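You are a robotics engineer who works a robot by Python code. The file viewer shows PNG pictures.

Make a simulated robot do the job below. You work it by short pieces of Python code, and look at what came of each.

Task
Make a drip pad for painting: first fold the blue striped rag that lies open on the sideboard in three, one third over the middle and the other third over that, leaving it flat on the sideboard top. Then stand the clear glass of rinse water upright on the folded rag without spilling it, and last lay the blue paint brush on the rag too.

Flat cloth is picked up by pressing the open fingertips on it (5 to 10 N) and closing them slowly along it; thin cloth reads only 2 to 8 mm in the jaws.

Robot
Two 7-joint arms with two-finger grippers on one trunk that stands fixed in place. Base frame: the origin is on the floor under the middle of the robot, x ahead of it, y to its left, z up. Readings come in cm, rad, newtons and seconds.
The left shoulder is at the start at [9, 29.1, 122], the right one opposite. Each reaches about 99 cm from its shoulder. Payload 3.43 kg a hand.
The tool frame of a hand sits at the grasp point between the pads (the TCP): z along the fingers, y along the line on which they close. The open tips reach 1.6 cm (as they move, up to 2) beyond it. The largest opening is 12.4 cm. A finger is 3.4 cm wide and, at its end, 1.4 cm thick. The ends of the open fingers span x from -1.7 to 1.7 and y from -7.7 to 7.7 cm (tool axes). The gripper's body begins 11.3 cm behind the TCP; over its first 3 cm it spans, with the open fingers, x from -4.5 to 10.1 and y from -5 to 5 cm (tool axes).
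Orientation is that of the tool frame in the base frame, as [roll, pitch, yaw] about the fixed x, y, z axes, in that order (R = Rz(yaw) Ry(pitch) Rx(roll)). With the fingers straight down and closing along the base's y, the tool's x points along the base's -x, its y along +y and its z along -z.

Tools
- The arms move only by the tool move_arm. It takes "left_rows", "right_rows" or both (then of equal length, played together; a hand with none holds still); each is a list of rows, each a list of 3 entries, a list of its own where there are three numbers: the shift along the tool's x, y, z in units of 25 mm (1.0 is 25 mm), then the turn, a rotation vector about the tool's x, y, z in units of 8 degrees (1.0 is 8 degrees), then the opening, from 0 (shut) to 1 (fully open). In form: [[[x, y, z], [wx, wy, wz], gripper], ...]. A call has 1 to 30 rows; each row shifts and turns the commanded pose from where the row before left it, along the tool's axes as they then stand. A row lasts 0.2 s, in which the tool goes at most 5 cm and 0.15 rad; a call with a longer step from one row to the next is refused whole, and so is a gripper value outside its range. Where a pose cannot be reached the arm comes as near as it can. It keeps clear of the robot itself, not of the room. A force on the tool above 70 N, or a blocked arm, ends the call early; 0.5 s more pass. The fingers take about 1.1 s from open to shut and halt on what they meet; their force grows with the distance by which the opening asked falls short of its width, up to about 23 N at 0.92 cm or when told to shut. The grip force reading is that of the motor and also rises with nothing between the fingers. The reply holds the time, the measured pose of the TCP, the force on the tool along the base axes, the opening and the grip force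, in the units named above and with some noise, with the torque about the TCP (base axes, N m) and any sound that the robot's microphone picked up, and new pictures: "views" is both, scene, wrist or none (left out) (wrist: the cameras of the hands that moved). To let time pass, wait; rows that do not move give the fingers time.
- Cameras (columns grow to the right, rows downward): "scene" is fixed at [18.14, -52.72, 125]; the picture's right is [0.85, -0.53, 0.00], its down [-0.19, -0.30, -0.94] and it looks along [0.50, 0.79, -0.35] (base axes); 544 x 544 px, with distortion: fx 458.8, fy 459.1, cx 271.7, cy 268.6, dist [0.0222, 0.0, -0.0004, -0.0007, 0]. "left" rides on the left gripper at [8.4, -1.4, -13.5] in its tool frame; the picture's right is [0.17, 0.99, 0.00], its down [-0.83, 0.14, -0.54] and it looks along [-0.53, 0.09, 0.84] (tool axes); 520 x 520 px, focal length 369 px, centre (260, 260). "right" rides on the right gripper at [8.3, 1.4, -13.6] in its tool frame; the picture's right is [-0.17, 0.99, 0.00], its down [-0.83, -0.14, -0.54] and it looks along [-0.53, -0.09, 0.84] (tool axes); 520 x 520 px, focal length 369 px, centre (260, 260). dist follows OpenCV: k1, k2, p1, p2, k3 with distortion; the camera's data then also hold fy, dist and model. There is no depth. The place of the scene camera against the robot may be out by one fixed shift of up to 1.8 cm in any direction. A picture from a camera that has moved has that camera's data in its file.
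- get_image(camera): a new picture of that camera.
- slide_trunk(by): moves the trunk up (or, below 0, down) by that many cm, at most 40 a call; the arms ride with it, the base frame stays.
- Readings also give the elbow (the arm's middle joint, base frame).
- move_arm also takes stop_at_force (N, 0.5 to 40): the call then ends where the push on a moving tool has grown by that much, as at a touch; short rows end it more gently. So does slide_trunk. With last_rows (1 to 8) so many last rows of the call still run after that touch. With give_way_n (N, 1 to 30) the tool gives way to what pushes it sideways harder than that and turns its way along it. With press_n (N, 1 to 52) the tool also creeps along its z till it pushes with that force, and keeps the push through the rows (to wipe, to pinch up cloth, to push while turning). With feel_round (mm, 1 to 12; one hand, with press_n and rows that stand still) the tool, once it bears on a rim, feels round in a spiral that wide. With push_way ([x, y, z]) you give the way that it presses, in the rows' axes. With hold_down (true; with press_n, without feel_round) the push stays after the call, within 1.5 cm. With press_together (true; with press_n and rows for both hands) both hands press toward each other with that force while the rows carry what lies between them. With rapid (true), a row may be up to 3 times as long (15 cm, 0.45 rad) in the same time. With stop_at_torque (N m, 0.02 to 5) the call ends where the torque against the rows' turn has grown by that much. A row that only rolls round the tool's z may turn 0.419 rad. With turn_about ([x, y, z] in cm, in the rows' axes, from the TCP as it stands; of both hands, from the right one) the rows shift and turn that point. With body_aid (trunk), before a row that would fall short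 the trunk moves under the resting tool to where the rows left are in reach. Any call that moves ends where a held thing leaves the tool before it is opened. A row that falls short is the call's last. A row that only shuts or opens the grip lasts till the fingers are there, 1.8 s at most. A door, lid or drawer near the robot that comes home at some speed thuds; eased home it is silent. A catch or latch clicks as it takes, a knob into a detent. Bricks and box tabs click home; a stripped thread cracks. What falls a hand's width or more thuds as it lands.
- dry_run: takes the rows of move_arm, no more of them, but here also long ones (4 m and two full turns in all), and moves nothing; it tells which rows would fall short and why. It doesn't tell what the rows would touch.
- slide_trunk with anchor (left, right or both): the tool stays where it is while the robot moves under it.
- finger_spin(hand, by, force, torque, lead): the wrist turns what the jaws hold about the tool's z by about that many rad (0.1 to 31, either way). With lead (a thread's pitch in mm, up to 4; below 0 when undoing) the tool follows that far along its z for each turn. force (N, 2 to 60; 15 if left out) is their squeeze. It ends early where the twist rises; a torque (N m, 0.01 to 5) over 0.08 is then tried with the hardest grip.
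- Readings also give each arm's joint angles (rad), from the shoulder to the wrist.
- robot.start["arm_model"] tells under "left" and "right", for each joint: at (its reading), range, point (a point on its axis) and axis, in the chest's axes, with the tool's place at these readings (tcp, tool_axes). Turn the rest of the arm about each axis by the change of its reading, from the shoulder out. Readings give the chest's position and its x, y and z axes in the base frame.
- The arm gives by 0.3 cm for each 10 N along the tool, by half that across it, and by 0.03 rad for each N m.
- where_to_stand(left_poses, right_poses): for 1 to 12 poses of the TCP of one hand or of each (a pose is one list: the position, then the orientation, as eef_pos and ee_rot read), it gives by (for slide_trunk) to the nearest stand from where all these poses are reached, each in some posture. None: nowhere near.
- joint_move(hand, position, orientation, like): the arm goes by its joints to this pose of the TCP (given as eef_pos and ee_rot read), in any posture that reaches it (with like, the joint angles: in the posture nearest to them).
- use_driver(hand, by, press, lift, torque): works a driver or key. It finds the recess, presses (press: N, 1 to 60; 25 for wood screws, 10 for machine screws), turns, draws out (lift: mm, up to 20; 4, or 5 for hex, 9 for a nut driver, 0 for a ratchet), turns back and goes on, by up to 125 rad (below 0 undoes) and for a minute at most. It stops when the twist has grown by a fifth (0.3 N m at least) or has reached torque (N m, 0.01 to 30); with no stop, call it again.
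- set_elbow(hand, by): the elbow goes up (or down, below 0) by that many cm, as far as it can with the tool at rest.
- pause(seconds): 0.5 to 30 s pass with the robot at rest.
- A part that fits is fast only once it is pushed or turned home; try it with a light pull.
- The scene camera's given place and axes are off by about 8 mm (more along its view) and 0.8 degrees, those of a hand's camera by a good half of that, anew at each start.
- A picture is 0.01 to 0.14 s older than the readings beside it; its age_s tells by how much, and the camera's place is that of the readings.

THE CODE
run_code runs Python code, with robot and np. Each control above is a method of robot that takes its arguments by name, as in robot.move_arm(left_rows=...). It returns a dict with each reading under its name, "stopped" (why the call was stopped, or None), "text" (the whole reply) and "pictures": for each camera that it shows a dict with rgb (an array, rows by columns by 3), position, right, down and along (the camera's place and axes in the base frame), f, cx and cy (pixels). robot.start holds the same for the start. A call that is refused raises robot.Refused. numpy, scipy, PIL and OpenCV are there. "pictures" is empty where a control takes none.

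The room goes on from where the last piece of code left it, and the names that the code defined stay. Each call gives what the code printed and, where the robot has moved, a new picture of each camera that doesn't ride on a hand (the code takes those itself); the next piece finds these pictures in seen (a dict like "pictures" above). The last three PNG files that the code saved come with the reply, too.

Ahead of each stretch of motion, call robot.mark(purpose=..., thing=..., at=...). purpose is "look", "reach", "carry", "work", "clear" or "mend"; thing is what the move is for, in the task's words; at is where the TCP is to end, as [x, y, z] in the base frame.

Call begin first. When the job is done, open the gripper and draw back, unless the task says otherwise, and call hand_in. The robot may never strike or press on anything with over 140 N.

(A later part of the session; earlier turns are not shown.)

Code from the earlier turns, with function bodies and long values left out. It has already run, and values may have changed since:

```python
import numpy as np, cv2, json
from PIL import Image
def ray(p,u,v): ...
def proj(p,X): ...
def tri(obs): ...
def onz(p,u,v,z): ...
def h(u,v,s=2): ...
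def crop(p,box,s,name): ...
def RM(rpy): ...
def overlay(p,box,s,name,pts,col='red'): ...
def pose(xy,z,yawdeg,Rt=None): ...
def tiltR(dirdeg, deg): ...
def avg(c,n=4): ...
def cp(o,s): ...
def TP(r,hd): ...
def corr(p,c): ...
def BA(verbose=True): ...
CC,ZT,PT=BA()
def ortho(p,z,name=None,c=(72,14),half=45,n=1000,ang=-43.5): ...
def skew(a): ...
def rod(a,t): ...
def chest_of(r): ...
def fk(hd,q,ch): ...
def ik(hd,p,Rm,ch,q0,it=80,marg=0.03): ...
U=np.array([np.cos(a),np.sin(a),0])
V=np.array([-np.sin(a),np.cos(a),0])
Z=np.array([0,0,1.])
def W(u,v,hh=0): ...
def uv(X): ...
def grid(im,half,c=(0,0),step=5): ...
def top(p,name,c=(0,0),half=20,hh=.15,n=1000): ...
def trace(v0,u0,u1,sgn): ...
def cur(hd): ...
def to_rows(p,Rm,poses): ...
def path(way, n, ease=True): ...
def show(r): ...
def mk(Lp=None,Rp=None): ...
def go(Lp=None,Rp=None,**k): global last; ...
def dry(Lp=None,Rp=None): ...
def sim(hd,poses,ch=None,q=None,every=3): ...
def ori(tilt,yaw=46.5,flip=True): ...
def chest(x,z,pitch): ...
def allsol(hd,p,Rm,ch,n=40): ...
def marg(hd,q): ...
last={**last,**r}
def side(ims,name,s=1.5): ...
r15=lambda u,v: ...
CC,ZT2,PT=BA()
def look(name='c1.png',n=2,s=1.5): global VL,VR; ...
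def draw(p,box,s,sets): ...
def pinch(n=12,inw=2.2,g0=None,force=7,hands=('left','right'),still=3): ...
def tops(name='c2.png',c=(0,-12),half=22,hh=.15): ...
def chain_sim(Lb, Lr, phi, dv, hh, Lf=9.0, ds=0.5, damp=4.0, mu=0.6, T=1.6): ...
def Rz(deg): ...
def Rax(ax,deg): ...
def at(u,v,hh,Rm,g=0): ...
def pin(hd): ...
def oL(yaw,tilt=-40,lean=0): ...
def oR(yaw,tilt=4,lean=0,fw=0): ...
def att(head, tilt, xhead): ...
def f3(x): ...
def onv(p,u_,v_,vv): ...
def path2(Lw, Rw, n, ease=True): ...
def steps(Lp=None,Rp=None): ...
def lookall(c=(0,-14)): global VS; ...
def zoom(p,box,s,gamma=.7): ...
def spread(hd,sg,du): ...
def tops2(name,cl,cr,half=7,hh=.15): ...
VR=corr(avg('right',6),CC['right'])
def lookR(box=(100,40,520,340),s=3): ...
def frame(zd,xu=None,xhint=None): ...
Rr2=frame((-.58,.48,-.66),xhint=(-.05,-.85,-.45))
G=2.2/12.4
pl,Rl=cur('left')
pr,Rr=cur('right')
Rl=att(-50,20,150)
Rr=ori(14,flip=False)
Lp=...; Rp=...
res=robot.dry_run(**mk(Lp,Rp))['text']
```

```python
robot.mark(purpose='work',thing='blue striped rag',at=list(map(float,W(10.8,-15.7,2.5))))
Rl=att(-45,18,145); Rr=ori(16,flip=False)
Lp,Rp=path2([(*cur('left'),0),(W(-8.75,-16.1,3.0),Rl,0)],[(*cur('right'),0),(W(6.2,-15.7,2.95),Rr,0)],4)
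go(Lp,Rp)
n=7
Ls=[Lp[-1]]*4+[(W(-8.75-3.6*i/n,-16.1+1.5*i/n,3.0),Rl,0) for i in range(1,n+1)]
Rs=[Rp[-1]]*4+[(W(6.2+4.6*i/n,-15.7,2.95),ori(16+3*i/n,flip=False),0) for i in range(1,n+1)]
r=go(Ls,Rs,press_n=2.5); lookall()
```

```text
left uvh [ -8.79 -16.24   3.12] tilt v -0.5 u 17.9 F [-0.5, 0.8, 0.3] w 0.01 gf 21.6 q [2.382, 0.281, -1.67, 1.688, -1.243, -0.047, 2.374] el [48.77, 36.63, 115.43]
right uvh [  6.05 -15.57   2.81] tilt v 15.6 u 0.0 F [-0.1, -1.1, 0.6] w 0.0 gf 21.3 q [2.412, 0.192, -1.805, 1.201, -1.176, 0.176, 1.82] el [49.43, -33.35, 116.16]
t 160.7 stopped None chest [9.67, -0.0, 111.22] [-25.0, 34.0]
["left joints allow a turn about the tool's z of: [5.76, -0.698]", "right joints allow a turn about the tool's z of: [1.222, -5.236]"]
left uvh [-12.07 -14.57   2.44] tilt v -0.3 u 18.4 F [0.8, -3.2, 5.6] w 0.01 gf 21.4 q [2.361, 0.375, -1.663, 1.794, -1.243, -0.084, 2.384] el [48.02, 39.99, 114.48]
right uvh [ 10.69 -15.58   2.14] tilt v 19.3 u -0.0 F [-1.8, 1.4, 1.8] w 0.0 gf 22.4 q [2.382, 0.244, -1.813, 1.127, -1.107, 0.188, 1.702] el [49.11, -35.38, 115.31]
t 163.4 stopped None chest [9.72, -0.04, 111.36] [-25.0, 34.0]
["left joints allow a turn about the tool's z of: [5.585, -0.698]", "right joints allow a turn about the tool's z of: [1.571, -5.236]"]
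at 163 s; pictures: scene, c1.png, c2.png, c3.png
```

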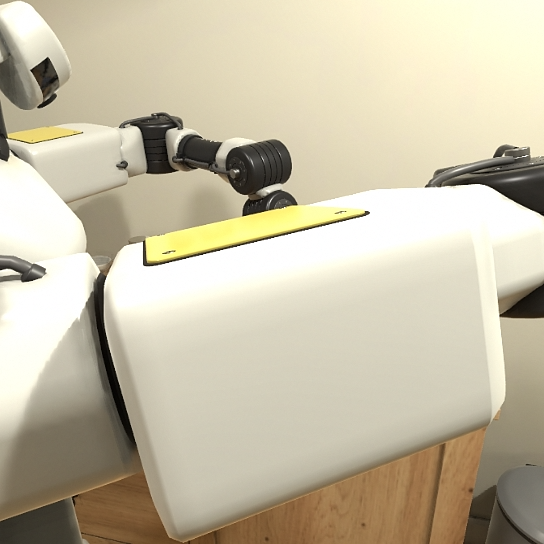

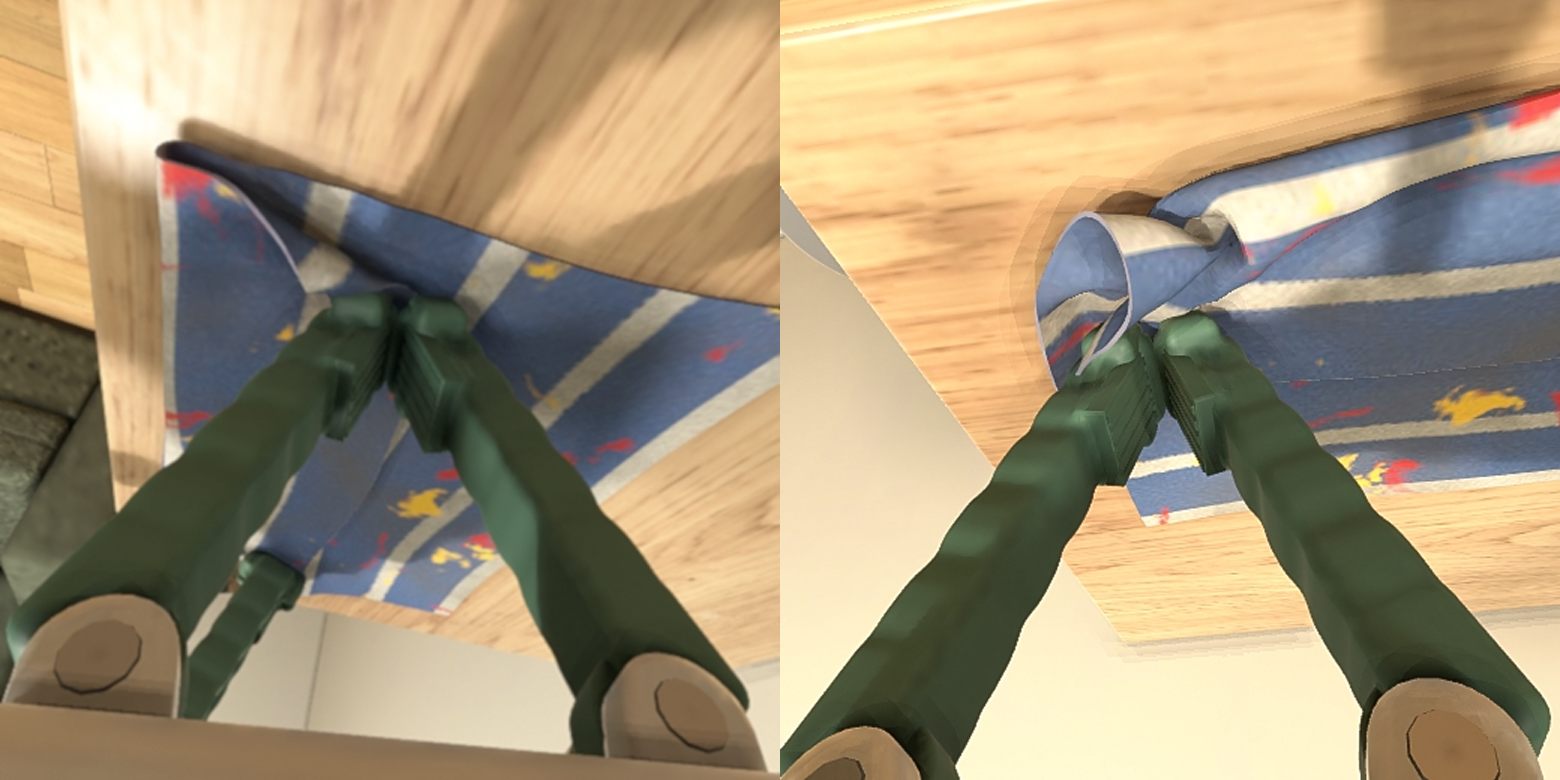

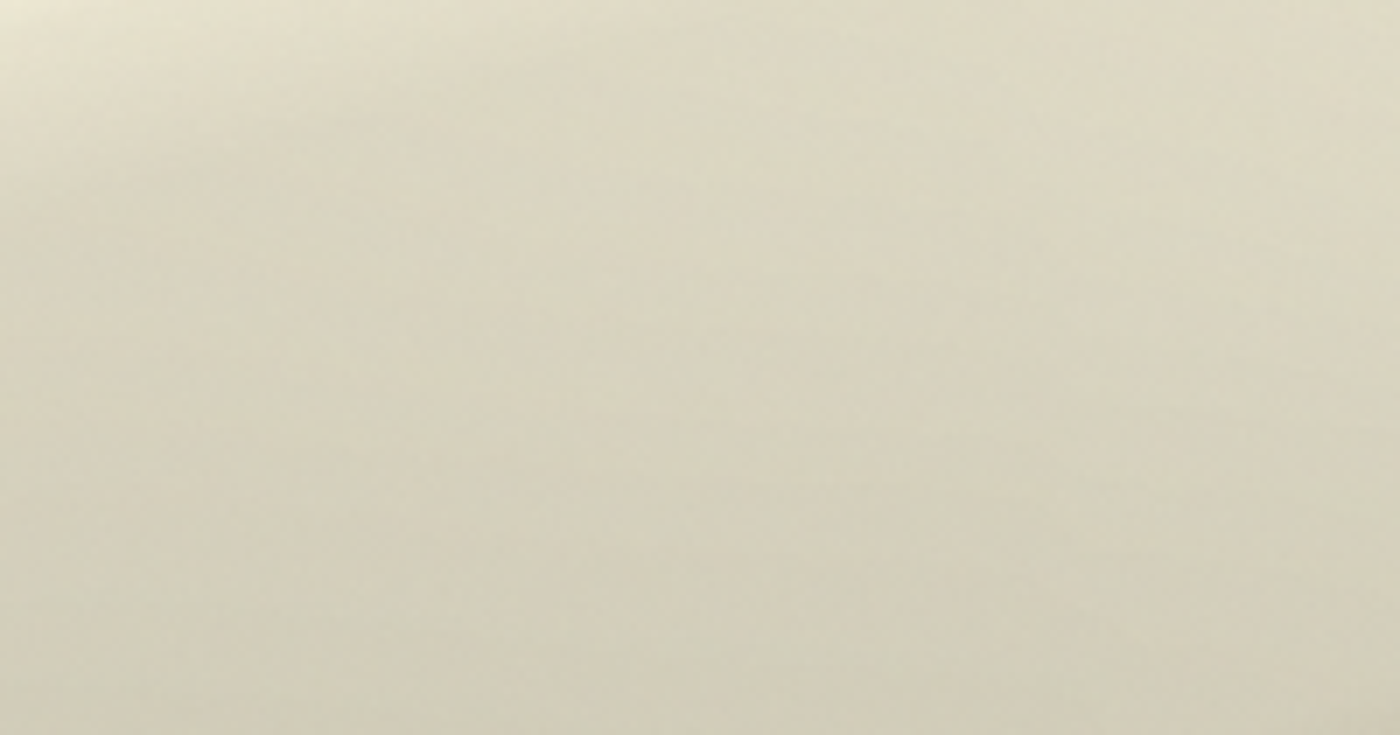

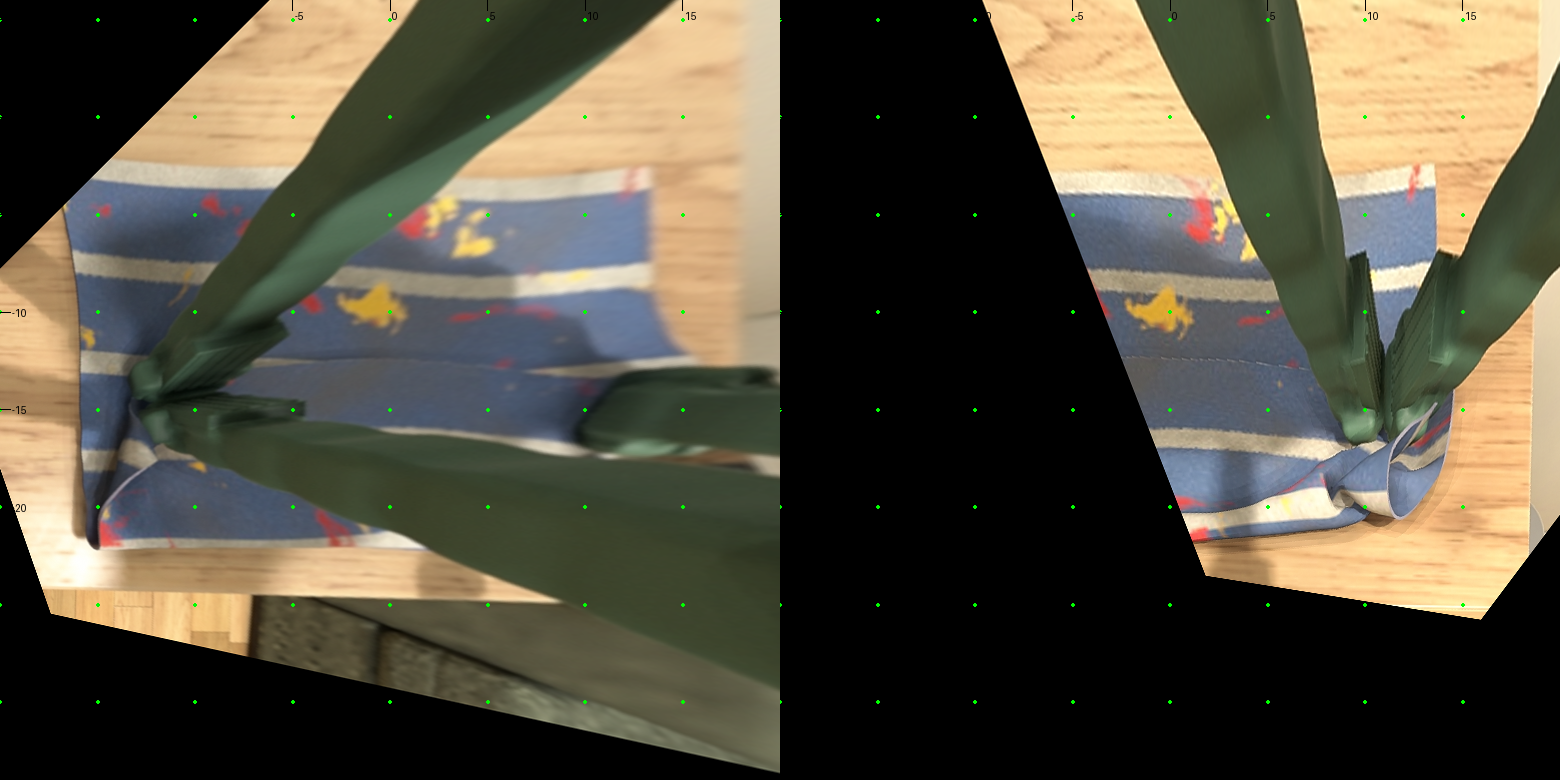

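```python
robot.mark(purpose='work',thing='blue striped rag',at=list(map(float,W(15.6,-15.3,2.2))))
pl,Rl=cur('left');pr,Rr=cur('right'); n=8
Ls=[(pl+(-U*4.0+V*1.0)*i/n+Z*.05,Rl,0) for i in range(1,n+1)]
Rs=[(pr+(U*4.8+V*.3)*i/n,ori(19.3+7*i/n,flip=False),0) for i in range(1,n+1)]
r=go(Ls,Rs,press_n=2.5); look('c2.png')
pl,Rl=cur('left');pr,Rr=cur('right')
Lp,Rp=path2([(pl,Rl,0),(pl+Z*4.5+U*.2+V*1,Rz(-15)@Rl,.1)],[(pr,Rr,0),(pr+Z*5-U*.3+V*.5,Rr,.1)],4)
robot.mark(purpose='clear',thing='blue striped rag',at=list(map(float,Rp[-1][0])))
go(Lp,Rp); look(); tops('c3.png',c=(0,-14),half=20)
```

```text
left uvh [-15.78 -13.53   2.09] tilt v -0.2 u 18.3 F [1.0, -1.9, 8.6] w 0.01 gf 21.6 q [2.356, 0.473, -1.653, 1.916, -1.26, -0.103, 2.405] el [46.58, 43.68, 114.36]
right uvh [ 15.59 -15.33   2.18] tilt v 26.1 u 0.0 F [0.5, 0.0, 2.6] w 0.0 gf 21.3 q [2.344, 0.339, -1.789, 1.107, -0.991, 0.176, 1.606] el [48.57, -38.83, 113.52]
t 165.5 stopped None chest [9.72, -0.06, 111.36] [-25.0, 34.0]
["left joints allow a turn about the tool's z of: [5.585, -0.524]", "right joints allow a turn about the tool's z of: [1.745, -5.061]"]
left uvh [-15.61 -12.43   6.37] tilt v -5.4 u 17.6 F [0.6, 0.8, -0.7] w 1.21 gf 0.0 q [2.463, 0.511, -1.689, 1.861, -1.201, 0.091, 2.089] el [45.52, 45.07, 118.21]
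right uvh [ 15.28 -14.81   7.04] tilt v 26.2 u -0.4 F [-0.4, 0.3, 0.1] w 1.2 gf 0.0 q [2.409, 0.316, -1.765, 1.075, -1.063, 0.227, 1.611] el [48.24, -38.15, 116.09]
t 166.7 stopped None chest [9.57, 0.1, 111.51] [-25.0, 34.0]
["left joints allow a turn about the tool's z of: [5.236, -0.873]", "right joints allow a turn about the tool's z of: [1.571, -5.061]"]
at 167 s; pictures: scene, c2.png, c1.png, c3.png
```

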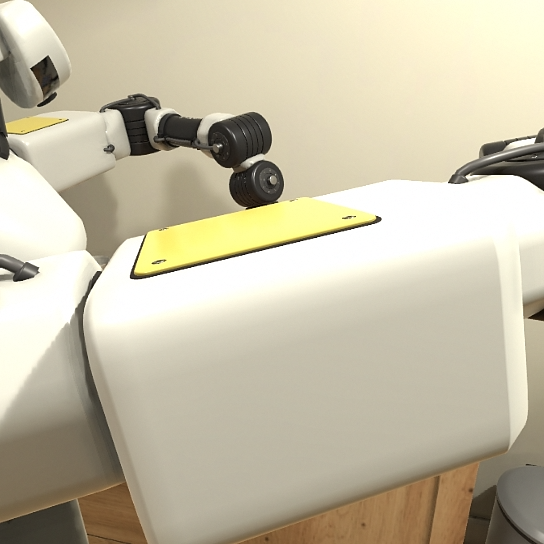

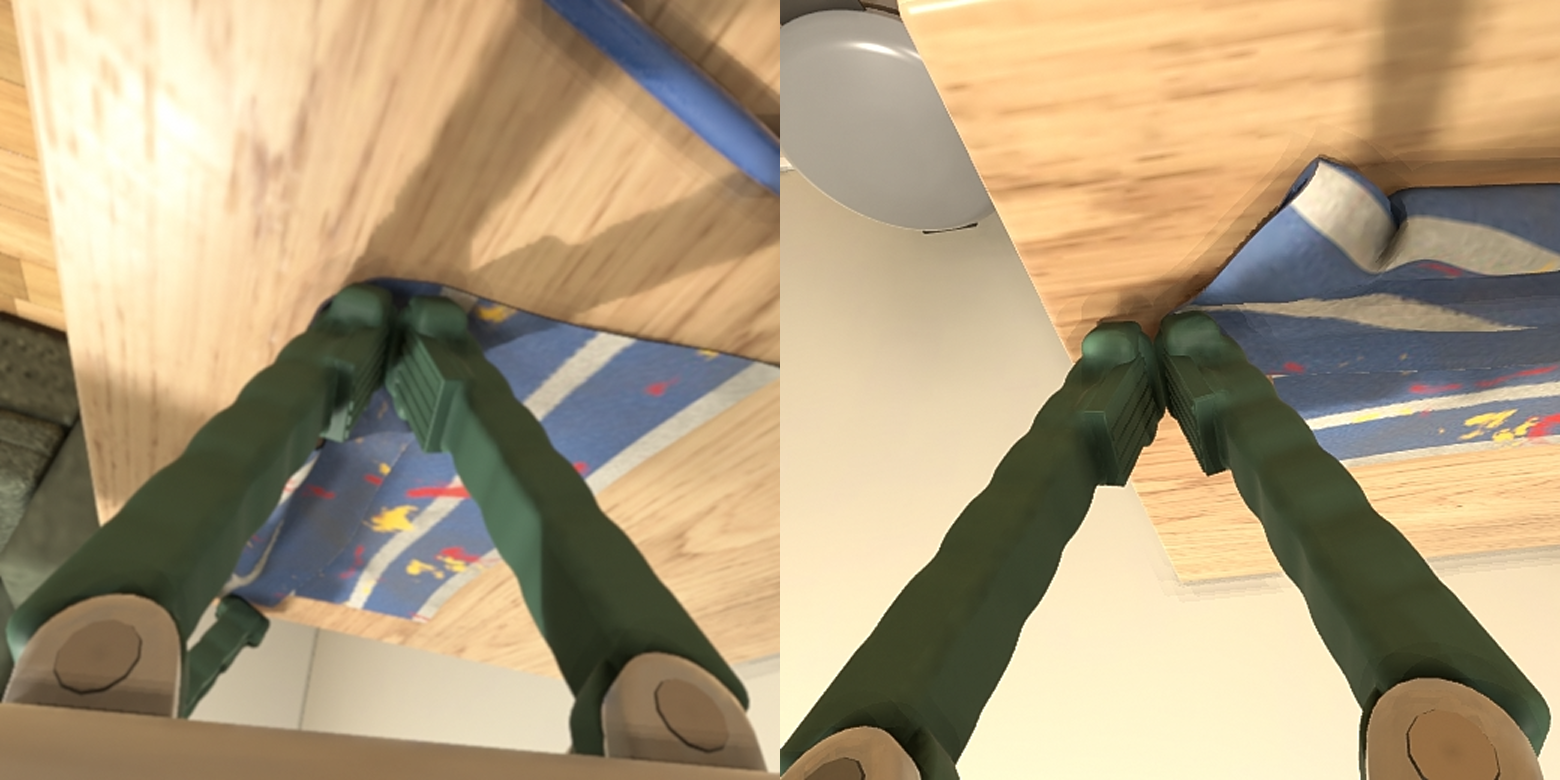

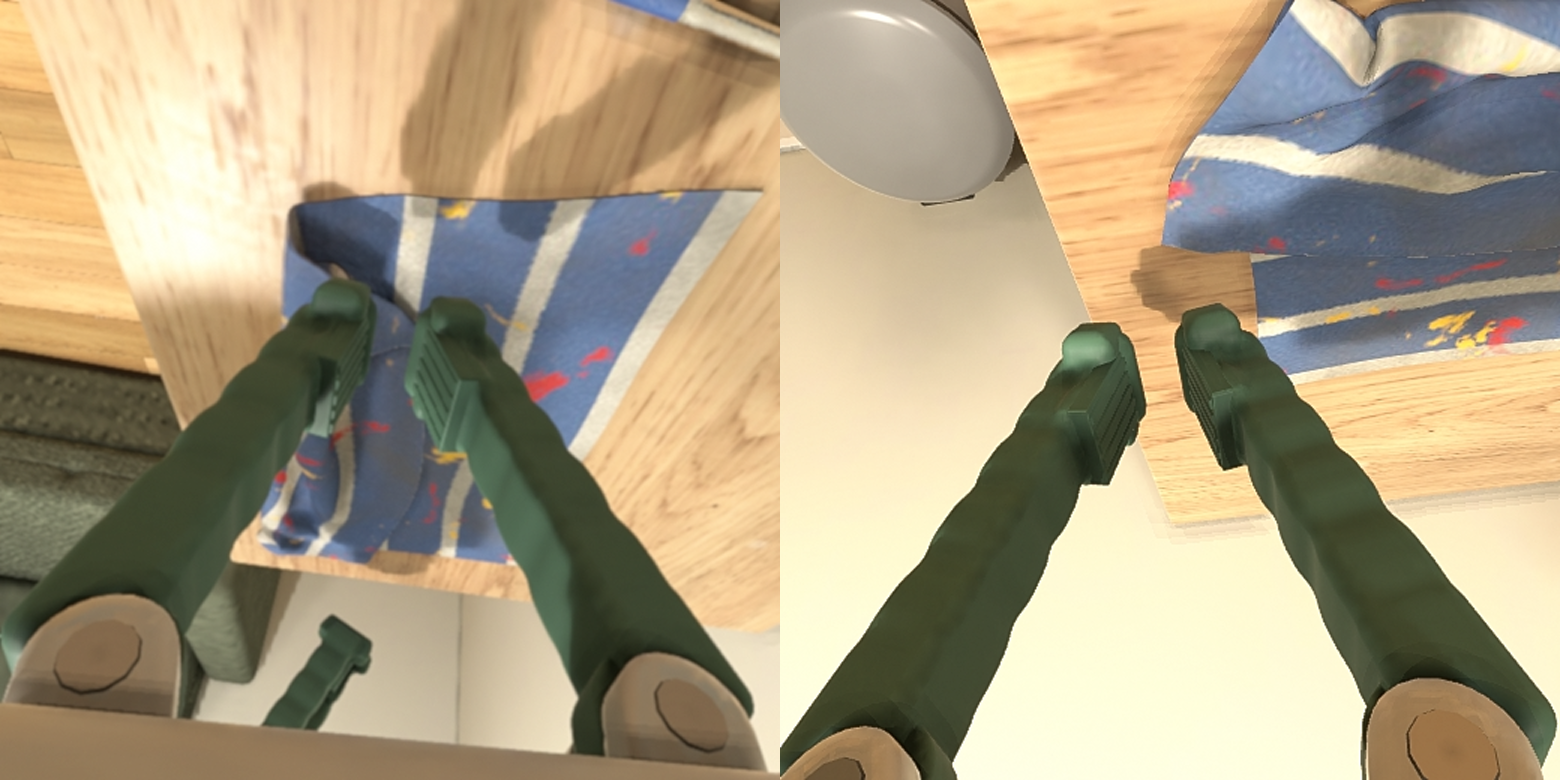

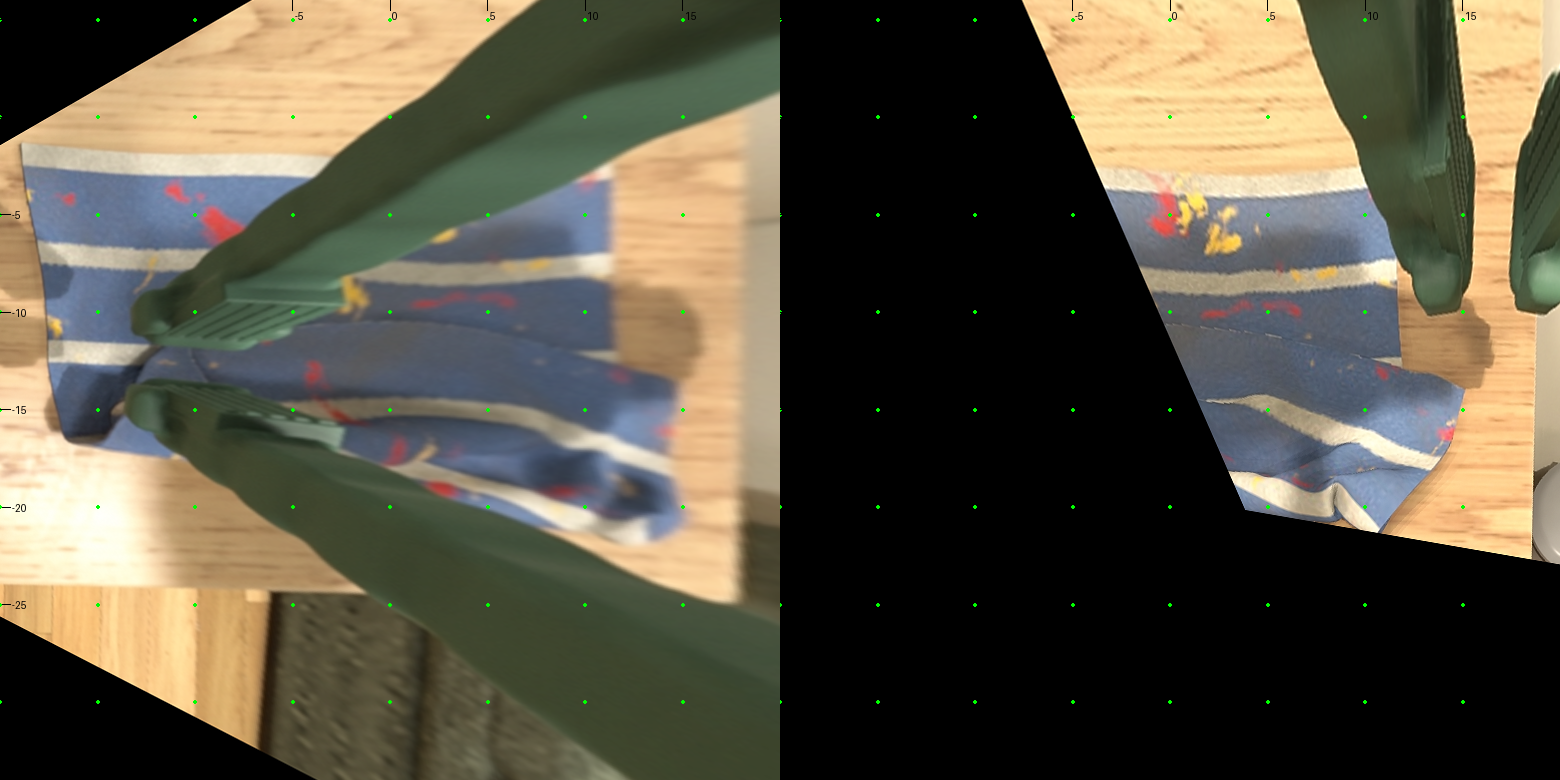

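```python
VL=corr(avg('left',6),CC['left']); Image.fromarray(zoom(VL,(150,100,400,400),4,.6)).save('c1.png')
```

```text
at 167 s; pictures: c1.png
```

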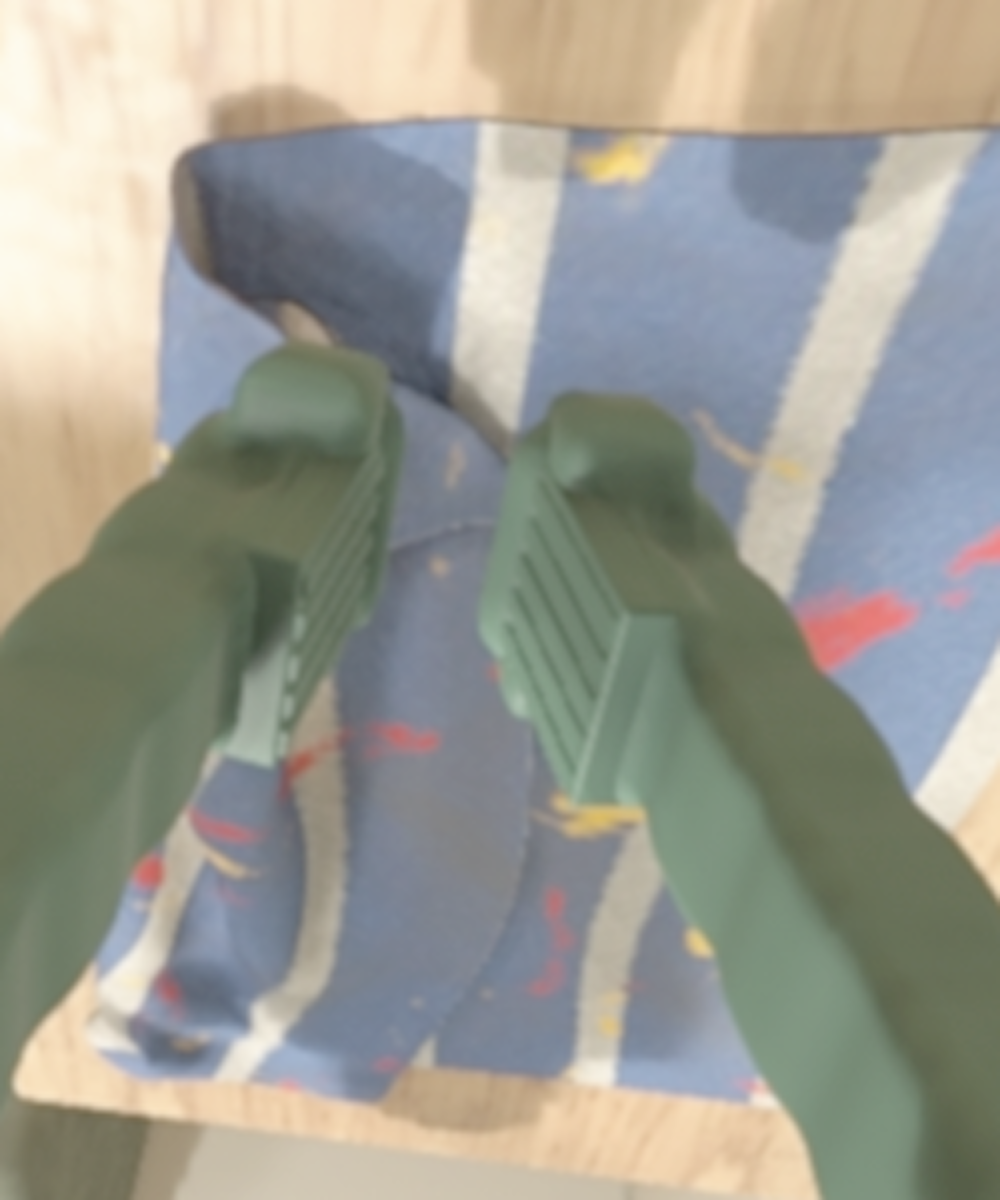

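```python
robot.mark(purpose='mend',thing='blue striped rag',at=list(map(float,W(-11,-15,12))))
Lp,Rp=path2([(*cur('left'),.1),(W(-11,-15,12),ori(5),.5)],[(*cur('right'),.1),(W(12.3,-14.5,9),ori(15,flip=False),3.3/12.4)],12)
print(steps(Lp,Rp)); res=robot.dry_run(**mk(Lp,Rp))['text'];print(res)
if 'every row' in res:
    r=go(Lp,Rp); look(n=4); tops('c3.png',c=(0,-14),half=20)
```

```text
[(0.71, 0.14), (0.33, 0.018)]
every row is in reach
left uvh [-10.95 -15.01  11.95] tilt v 5.4 u -0.2 F [-0.6, 0.2, 0.4] w 6.2 gf 0.1 q [2.772, 0.017, -1.988, 1.449, -1.306, 0.51, 0.616] el [45.05, 26.79, 128.49]
right uvh [ 12.4  -14.42   9.2 ] tilt v 15.0 u 0.5 F [0.2, 0.2, -0.2] w 3.35 gf 0.1 q [2.496, 0.093, -1.861, 0.836, -1.274, 0.377, 1.567] el [48.66, -29.37, 119.21]
t 169.9 stopped None chest [9.68, -0.06, 111.14] [-25.0, 34.0]
["left joints allow a turn about the tool's z of: [1.571, -2.443]", "right joints allow a turn about the tool's z of: [1.571, -5.061]"]
at 170 s; pictures: scene, c1.png, c3.png
```

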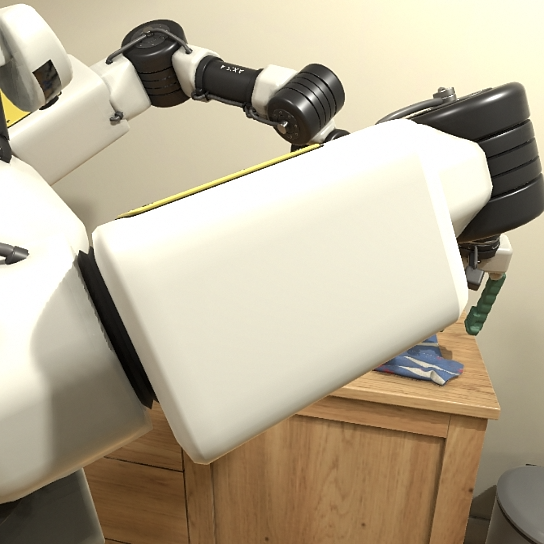

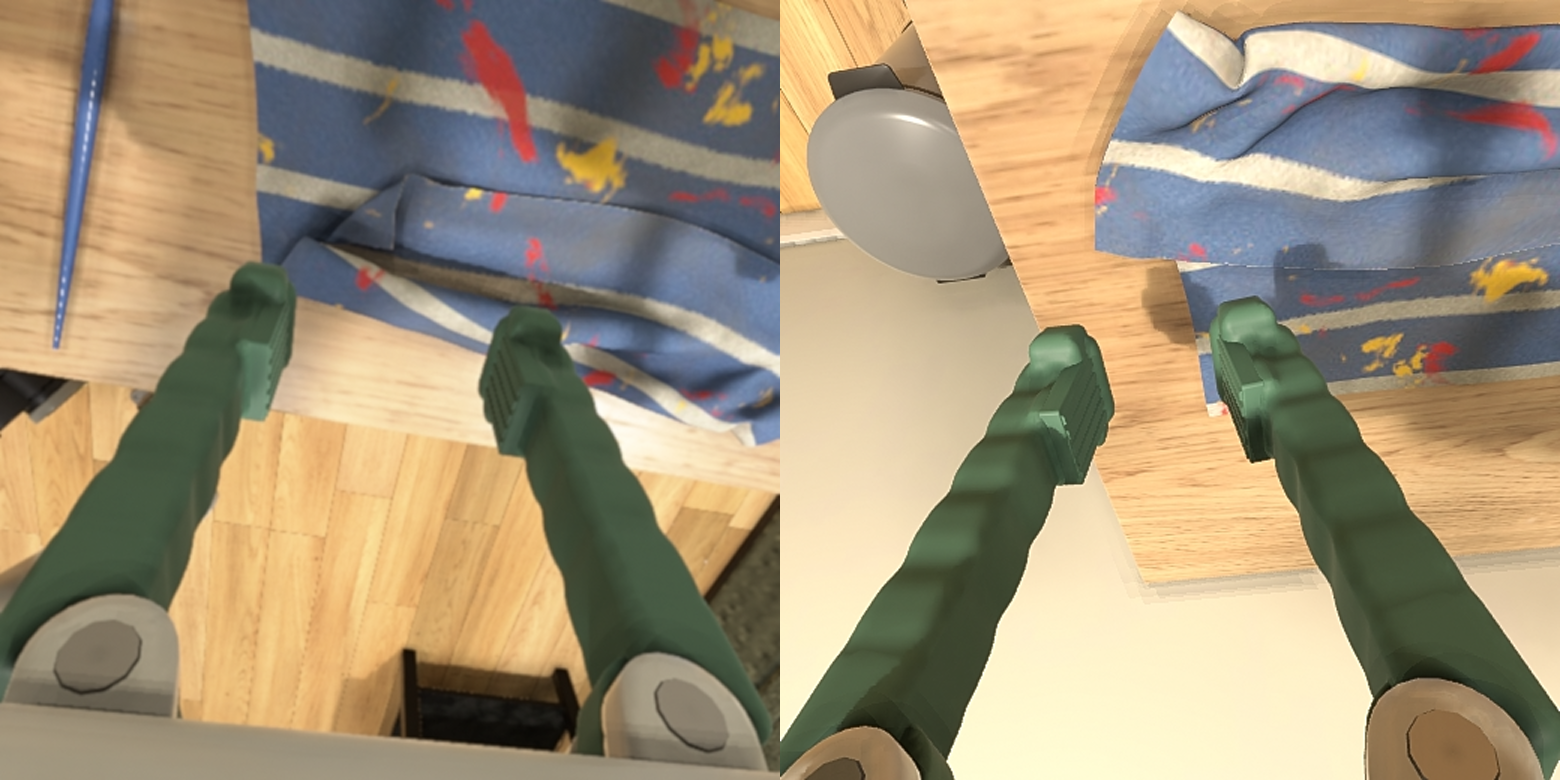

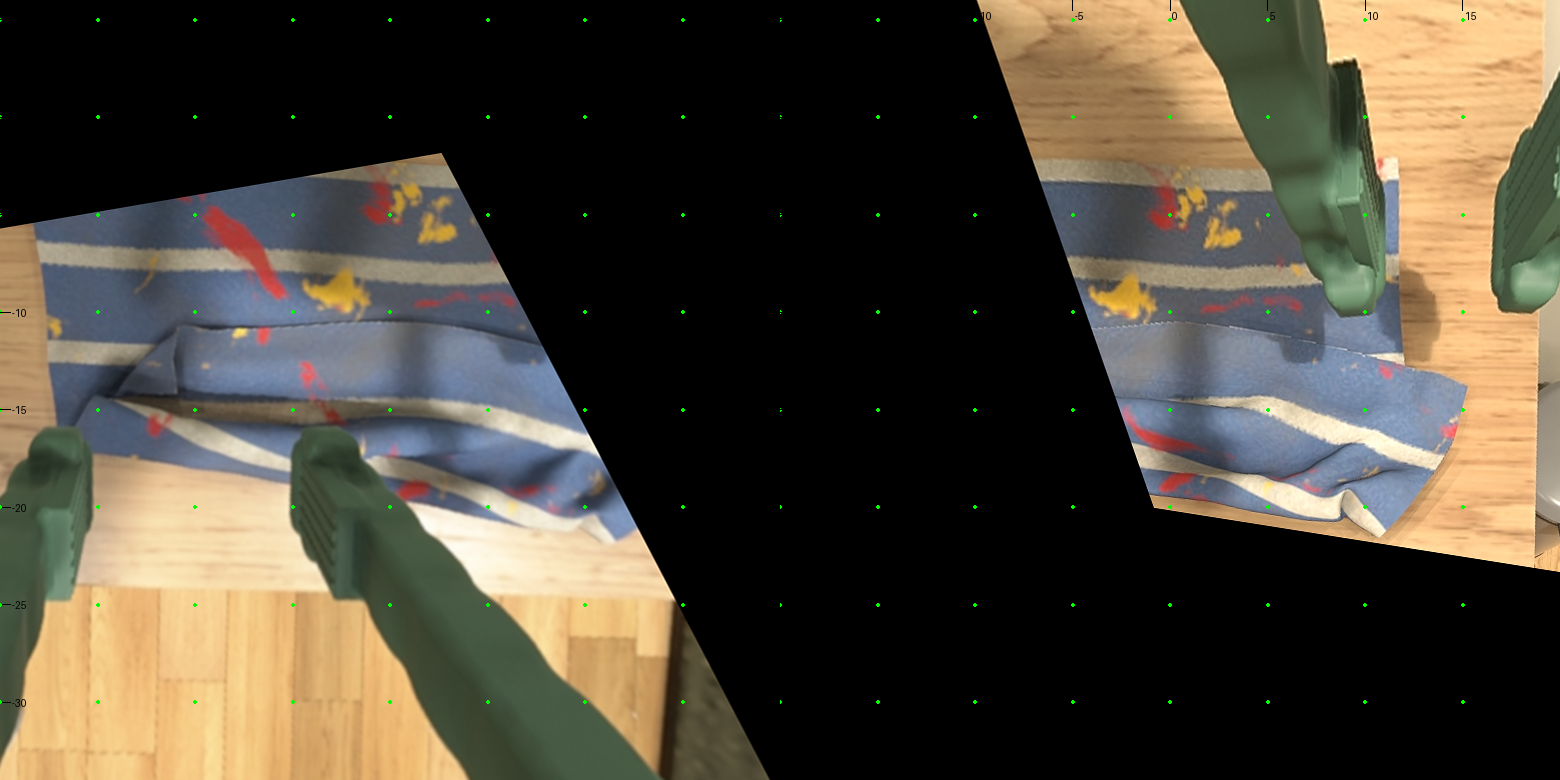

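```python
VLa,VRa=VL,VR
tops2('c1.png',(-11,-13),(12,-15))
print(uv(onz(VR,*r15(1096,249),ZT+.2)),uv(onz(VR,*r15(1178,260),ZT+.3)))
```

```text
[ 15.19 -13.86   0.2 ] [ 11.92 -12.83   0.3 ]
at 170 s; pictures: c1.png
```

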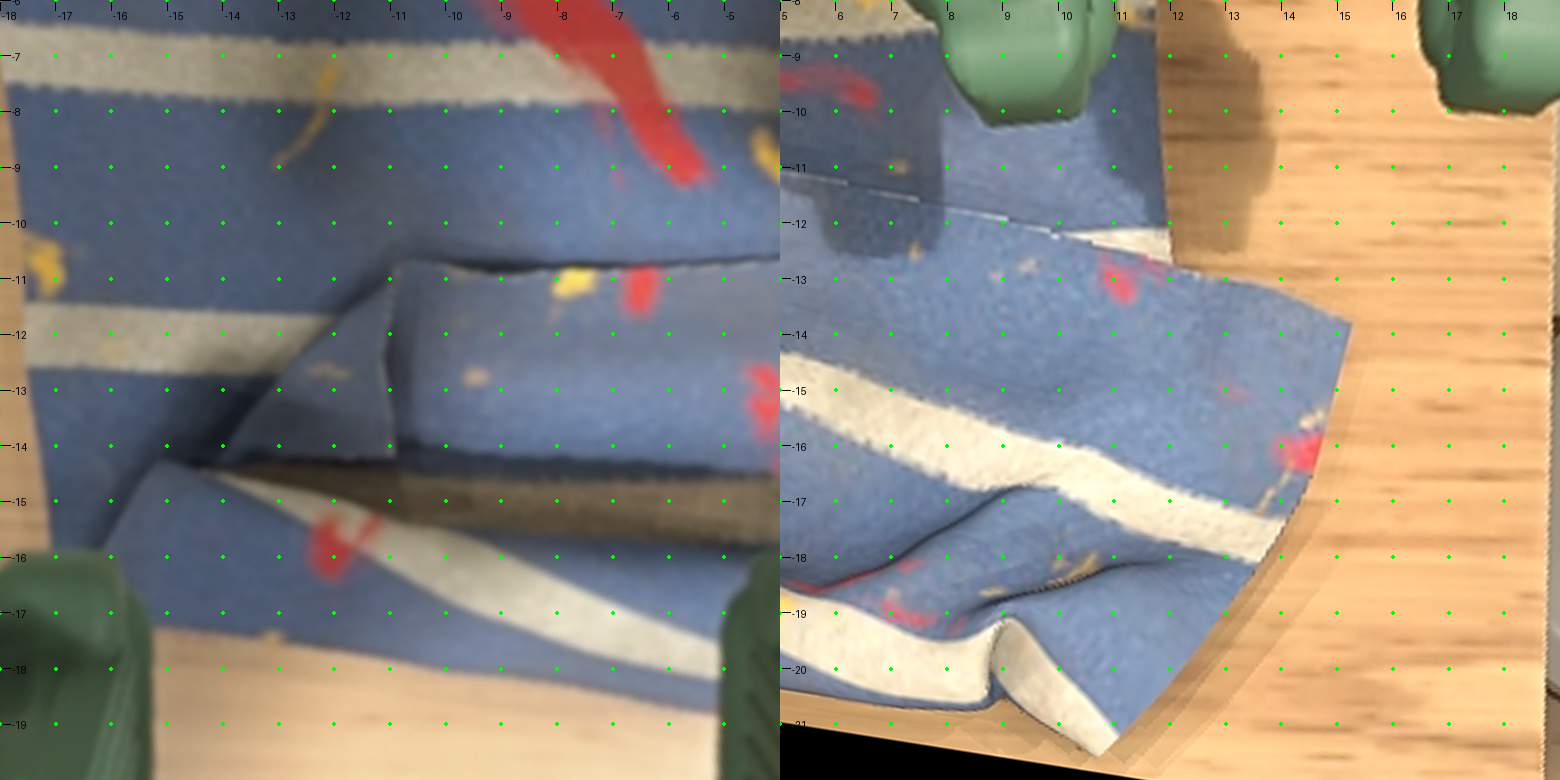

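```python
a=np.radians(-16); e=np.cos(a)*U+np.sin(a)*V
GR=3.1/12.4; GL=3.1/12.4
Rr=Rax(np.cross(Z,e),1.5)@Rz(-16)@ori(16,flip=False); Rl=Rax(V,1.5)@ori(8)
print(f3(Rr[:,1]),f3(Rl[:,1]))
robot.mark(purpose='mend',thing='blue striped rag',at=list(map(float,W(12.15,-13.35,2.4))))
Lp,Rp=path2([(*cur('left'),.5),(W(-8.7,-10.95,3.4),Rl,GL)],[(*cur('right'),3.35/12.4),(W(12.15,-13.45,2.95),Rr,3.35/12.4)],7)
GR=3.35/12.4
print(steps(Lp,Rp)); res=robot.dry_run(**mk(Lp,Rp))['text'];print(res)
if 'every row' in res:
    r=go(Lp,Rp); look(n=3); tops2('c3.png',(-11,-13),(12,-15))
```

```text
[-0.96  0.28  0.03] [ 1.    0.   -0.03]
[(1.55, 0.008), (1.01, 0.045)]
every row is in reach
left uvh [ -8.75 -11.19   3.48] tilt v 7.7 u -1.4 F [0.6, 0.2, 1.2] w 3.11 gf 0.0 q [2.616, -0.049, -2.103, 1.285, -1.248, 0.417, 0.534] el [47.43, 24.35, 122.82]
right uvh [ 12.06 -13.87   2.91] tilt v 15.6 u 2.6 F [-0.2, 0.0, 0.1] w 3.35 gf 0.0 q [2.384, 0.11, -1.819, 0.892, -1.204, 0.215, 1.888] el [49.72, -30.47, 114.88]
t 171.8 stopped None chest [9.64, -0.03, 111.18] [-25.0, 34.0]
["left joints allow a turn about the tool's z of: [0.0, -2.443]", "right joints allow a turn about the tool's z of: [1.396, -5.411]"]
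at 172 s; pictures: scene, c1.png, c3.png
```

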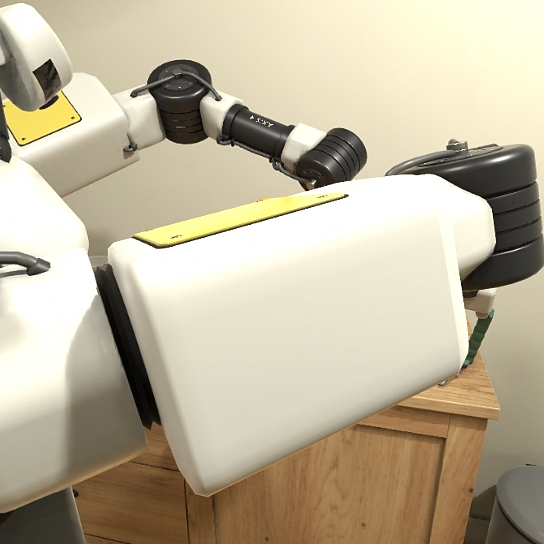

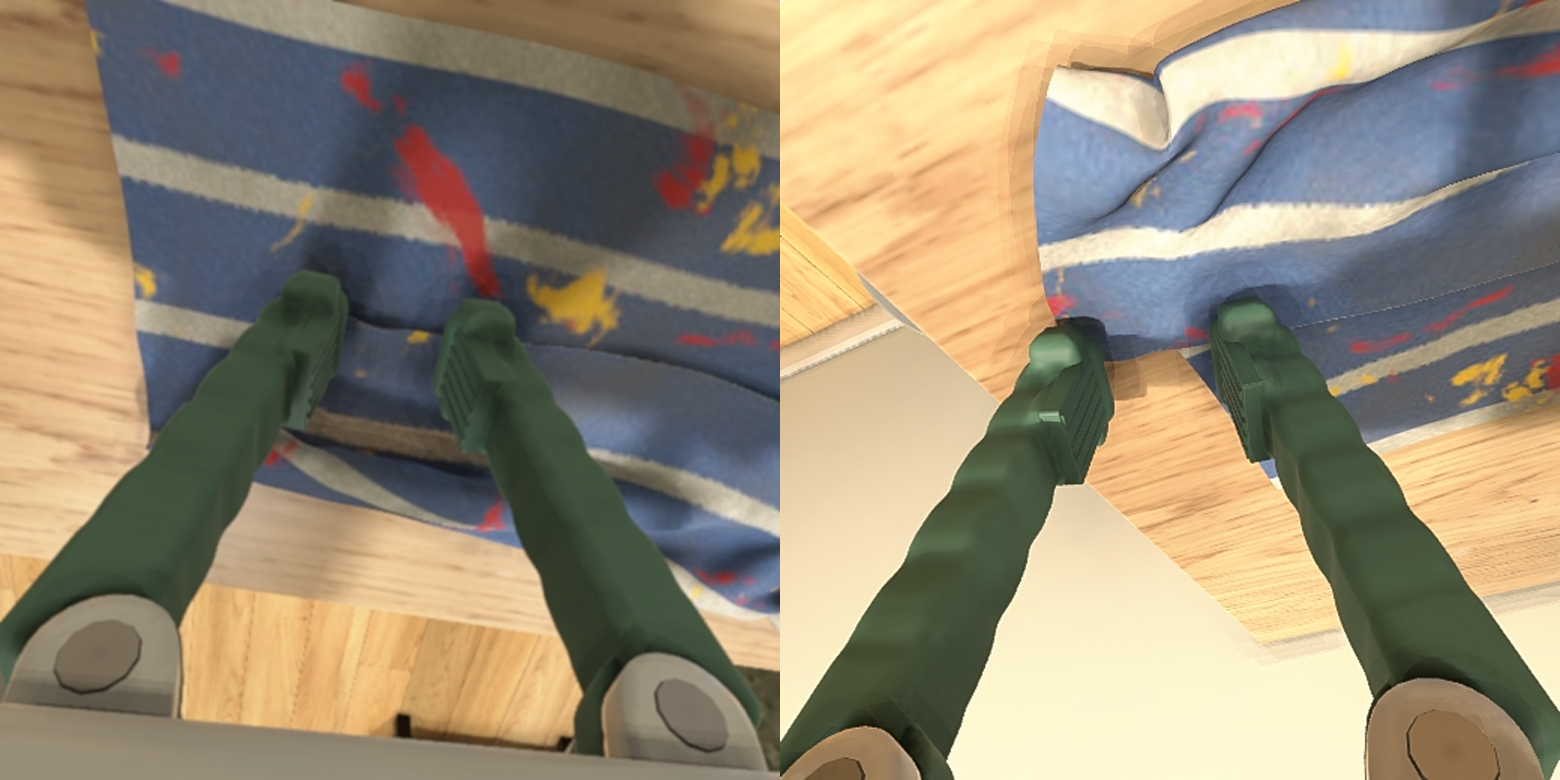

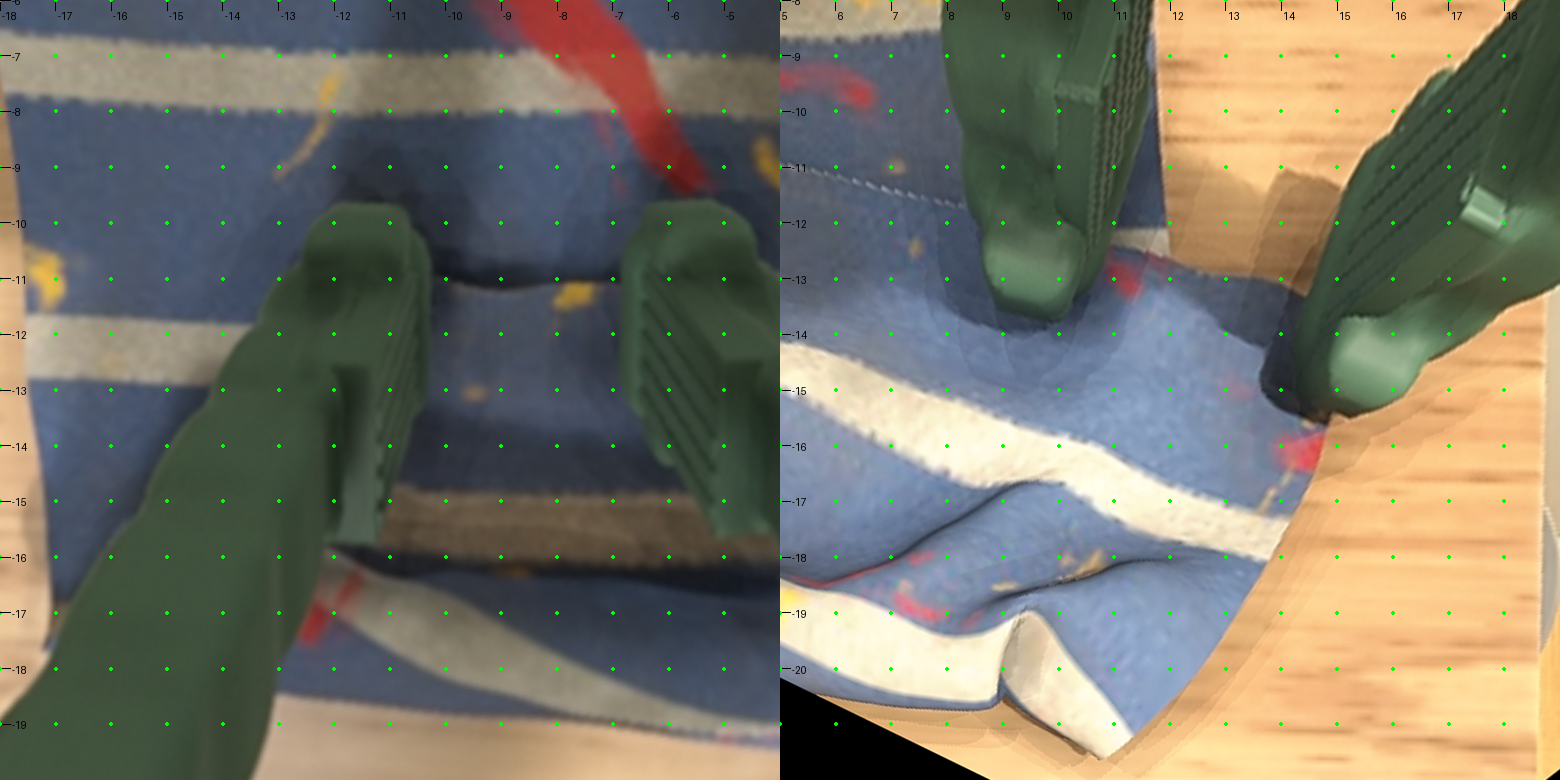

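```python
robot.mark(purpose='mend',thing='blue striped rag',at=list(map(float,W(7.5,-13,4.5))))
p,Rm=cur('right'); p=p-e*.3-Z*.15+V*.15; n=9
Rp=[(p,Rr,GR)]*5+[(p-e*1.45*min(1,i/(n-1)),Rr,GR*(1-i/n)) for i in range(1,n+1)]+[(p-e*1.45,Rr,0)]*2
go(None,Rp,press_n=6); look('c2.png')
if last['right_gripper_width']>.08:
    Rp=path([(*cur('right'),0),(W(10,-13,4.0),Rz(-12)@ori(16,flip=False),0),(W(7.3,-12.6,4.8),Rz(-4)@ori(16,flip=False),0)],5)
    go(None,Rp); look(n=3)
```

```text
left uvh [ -8.78 -11.21   3.52] tilt v 7.8 u -1.5 F [-0.9, -0.5, -0.9] w 3.11 gf 0.0 q [2.616, -0.047, -2.101, 1.288, -1.248, 0.415, 0.536] el [47.46, 24.68, 122.76]
right uvh [ 10.51 -12.8    2.2 ] tilt v 16.2 u 3.4 F [0.5, -1.0, 7.5] w 0.28 gf 10.5 q [2.372, 0.096, -1.801, 0.92, -1.197, 0.171, 1.918] el [49.43, -29.8, 114.45]
t 179.9 stopped None chest [9.71, 0.01, 111.27] [-25.0, 34.0]
["right joints allow a turn about the tool's z of: [1.222, -5.411]"]
left uvh [ -8.74 -11.16   3.46] tilt v 7.8 u -1.5 F [0.4, 0.4, -0.4] w 3.11 gf 0.1 q [2.616, -0.047, -2.101, 1.286, -1.248, 0.415, 0.536] el [47.46, 24.68, 122.76]
right uvh [  7.24 -12.68   4.43] tilt v 15.7 u 0.9 F [0.3, -0.1, 0.7] w 0.22 gf 9.7 q [2.416, 0.091, -1.792, 0.986, -1.222, 0.22, 1.775] el [49.48, -29.41, 116.59]
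t 181.3 stopped None chest [9.79, 0.06, 111.27] [-25.0, 34.1]
["right joints allow a turn about the tool's z of: [1.396, -5.236]"]
at 181 s; pictures: scene, c2.png, c1.png
```

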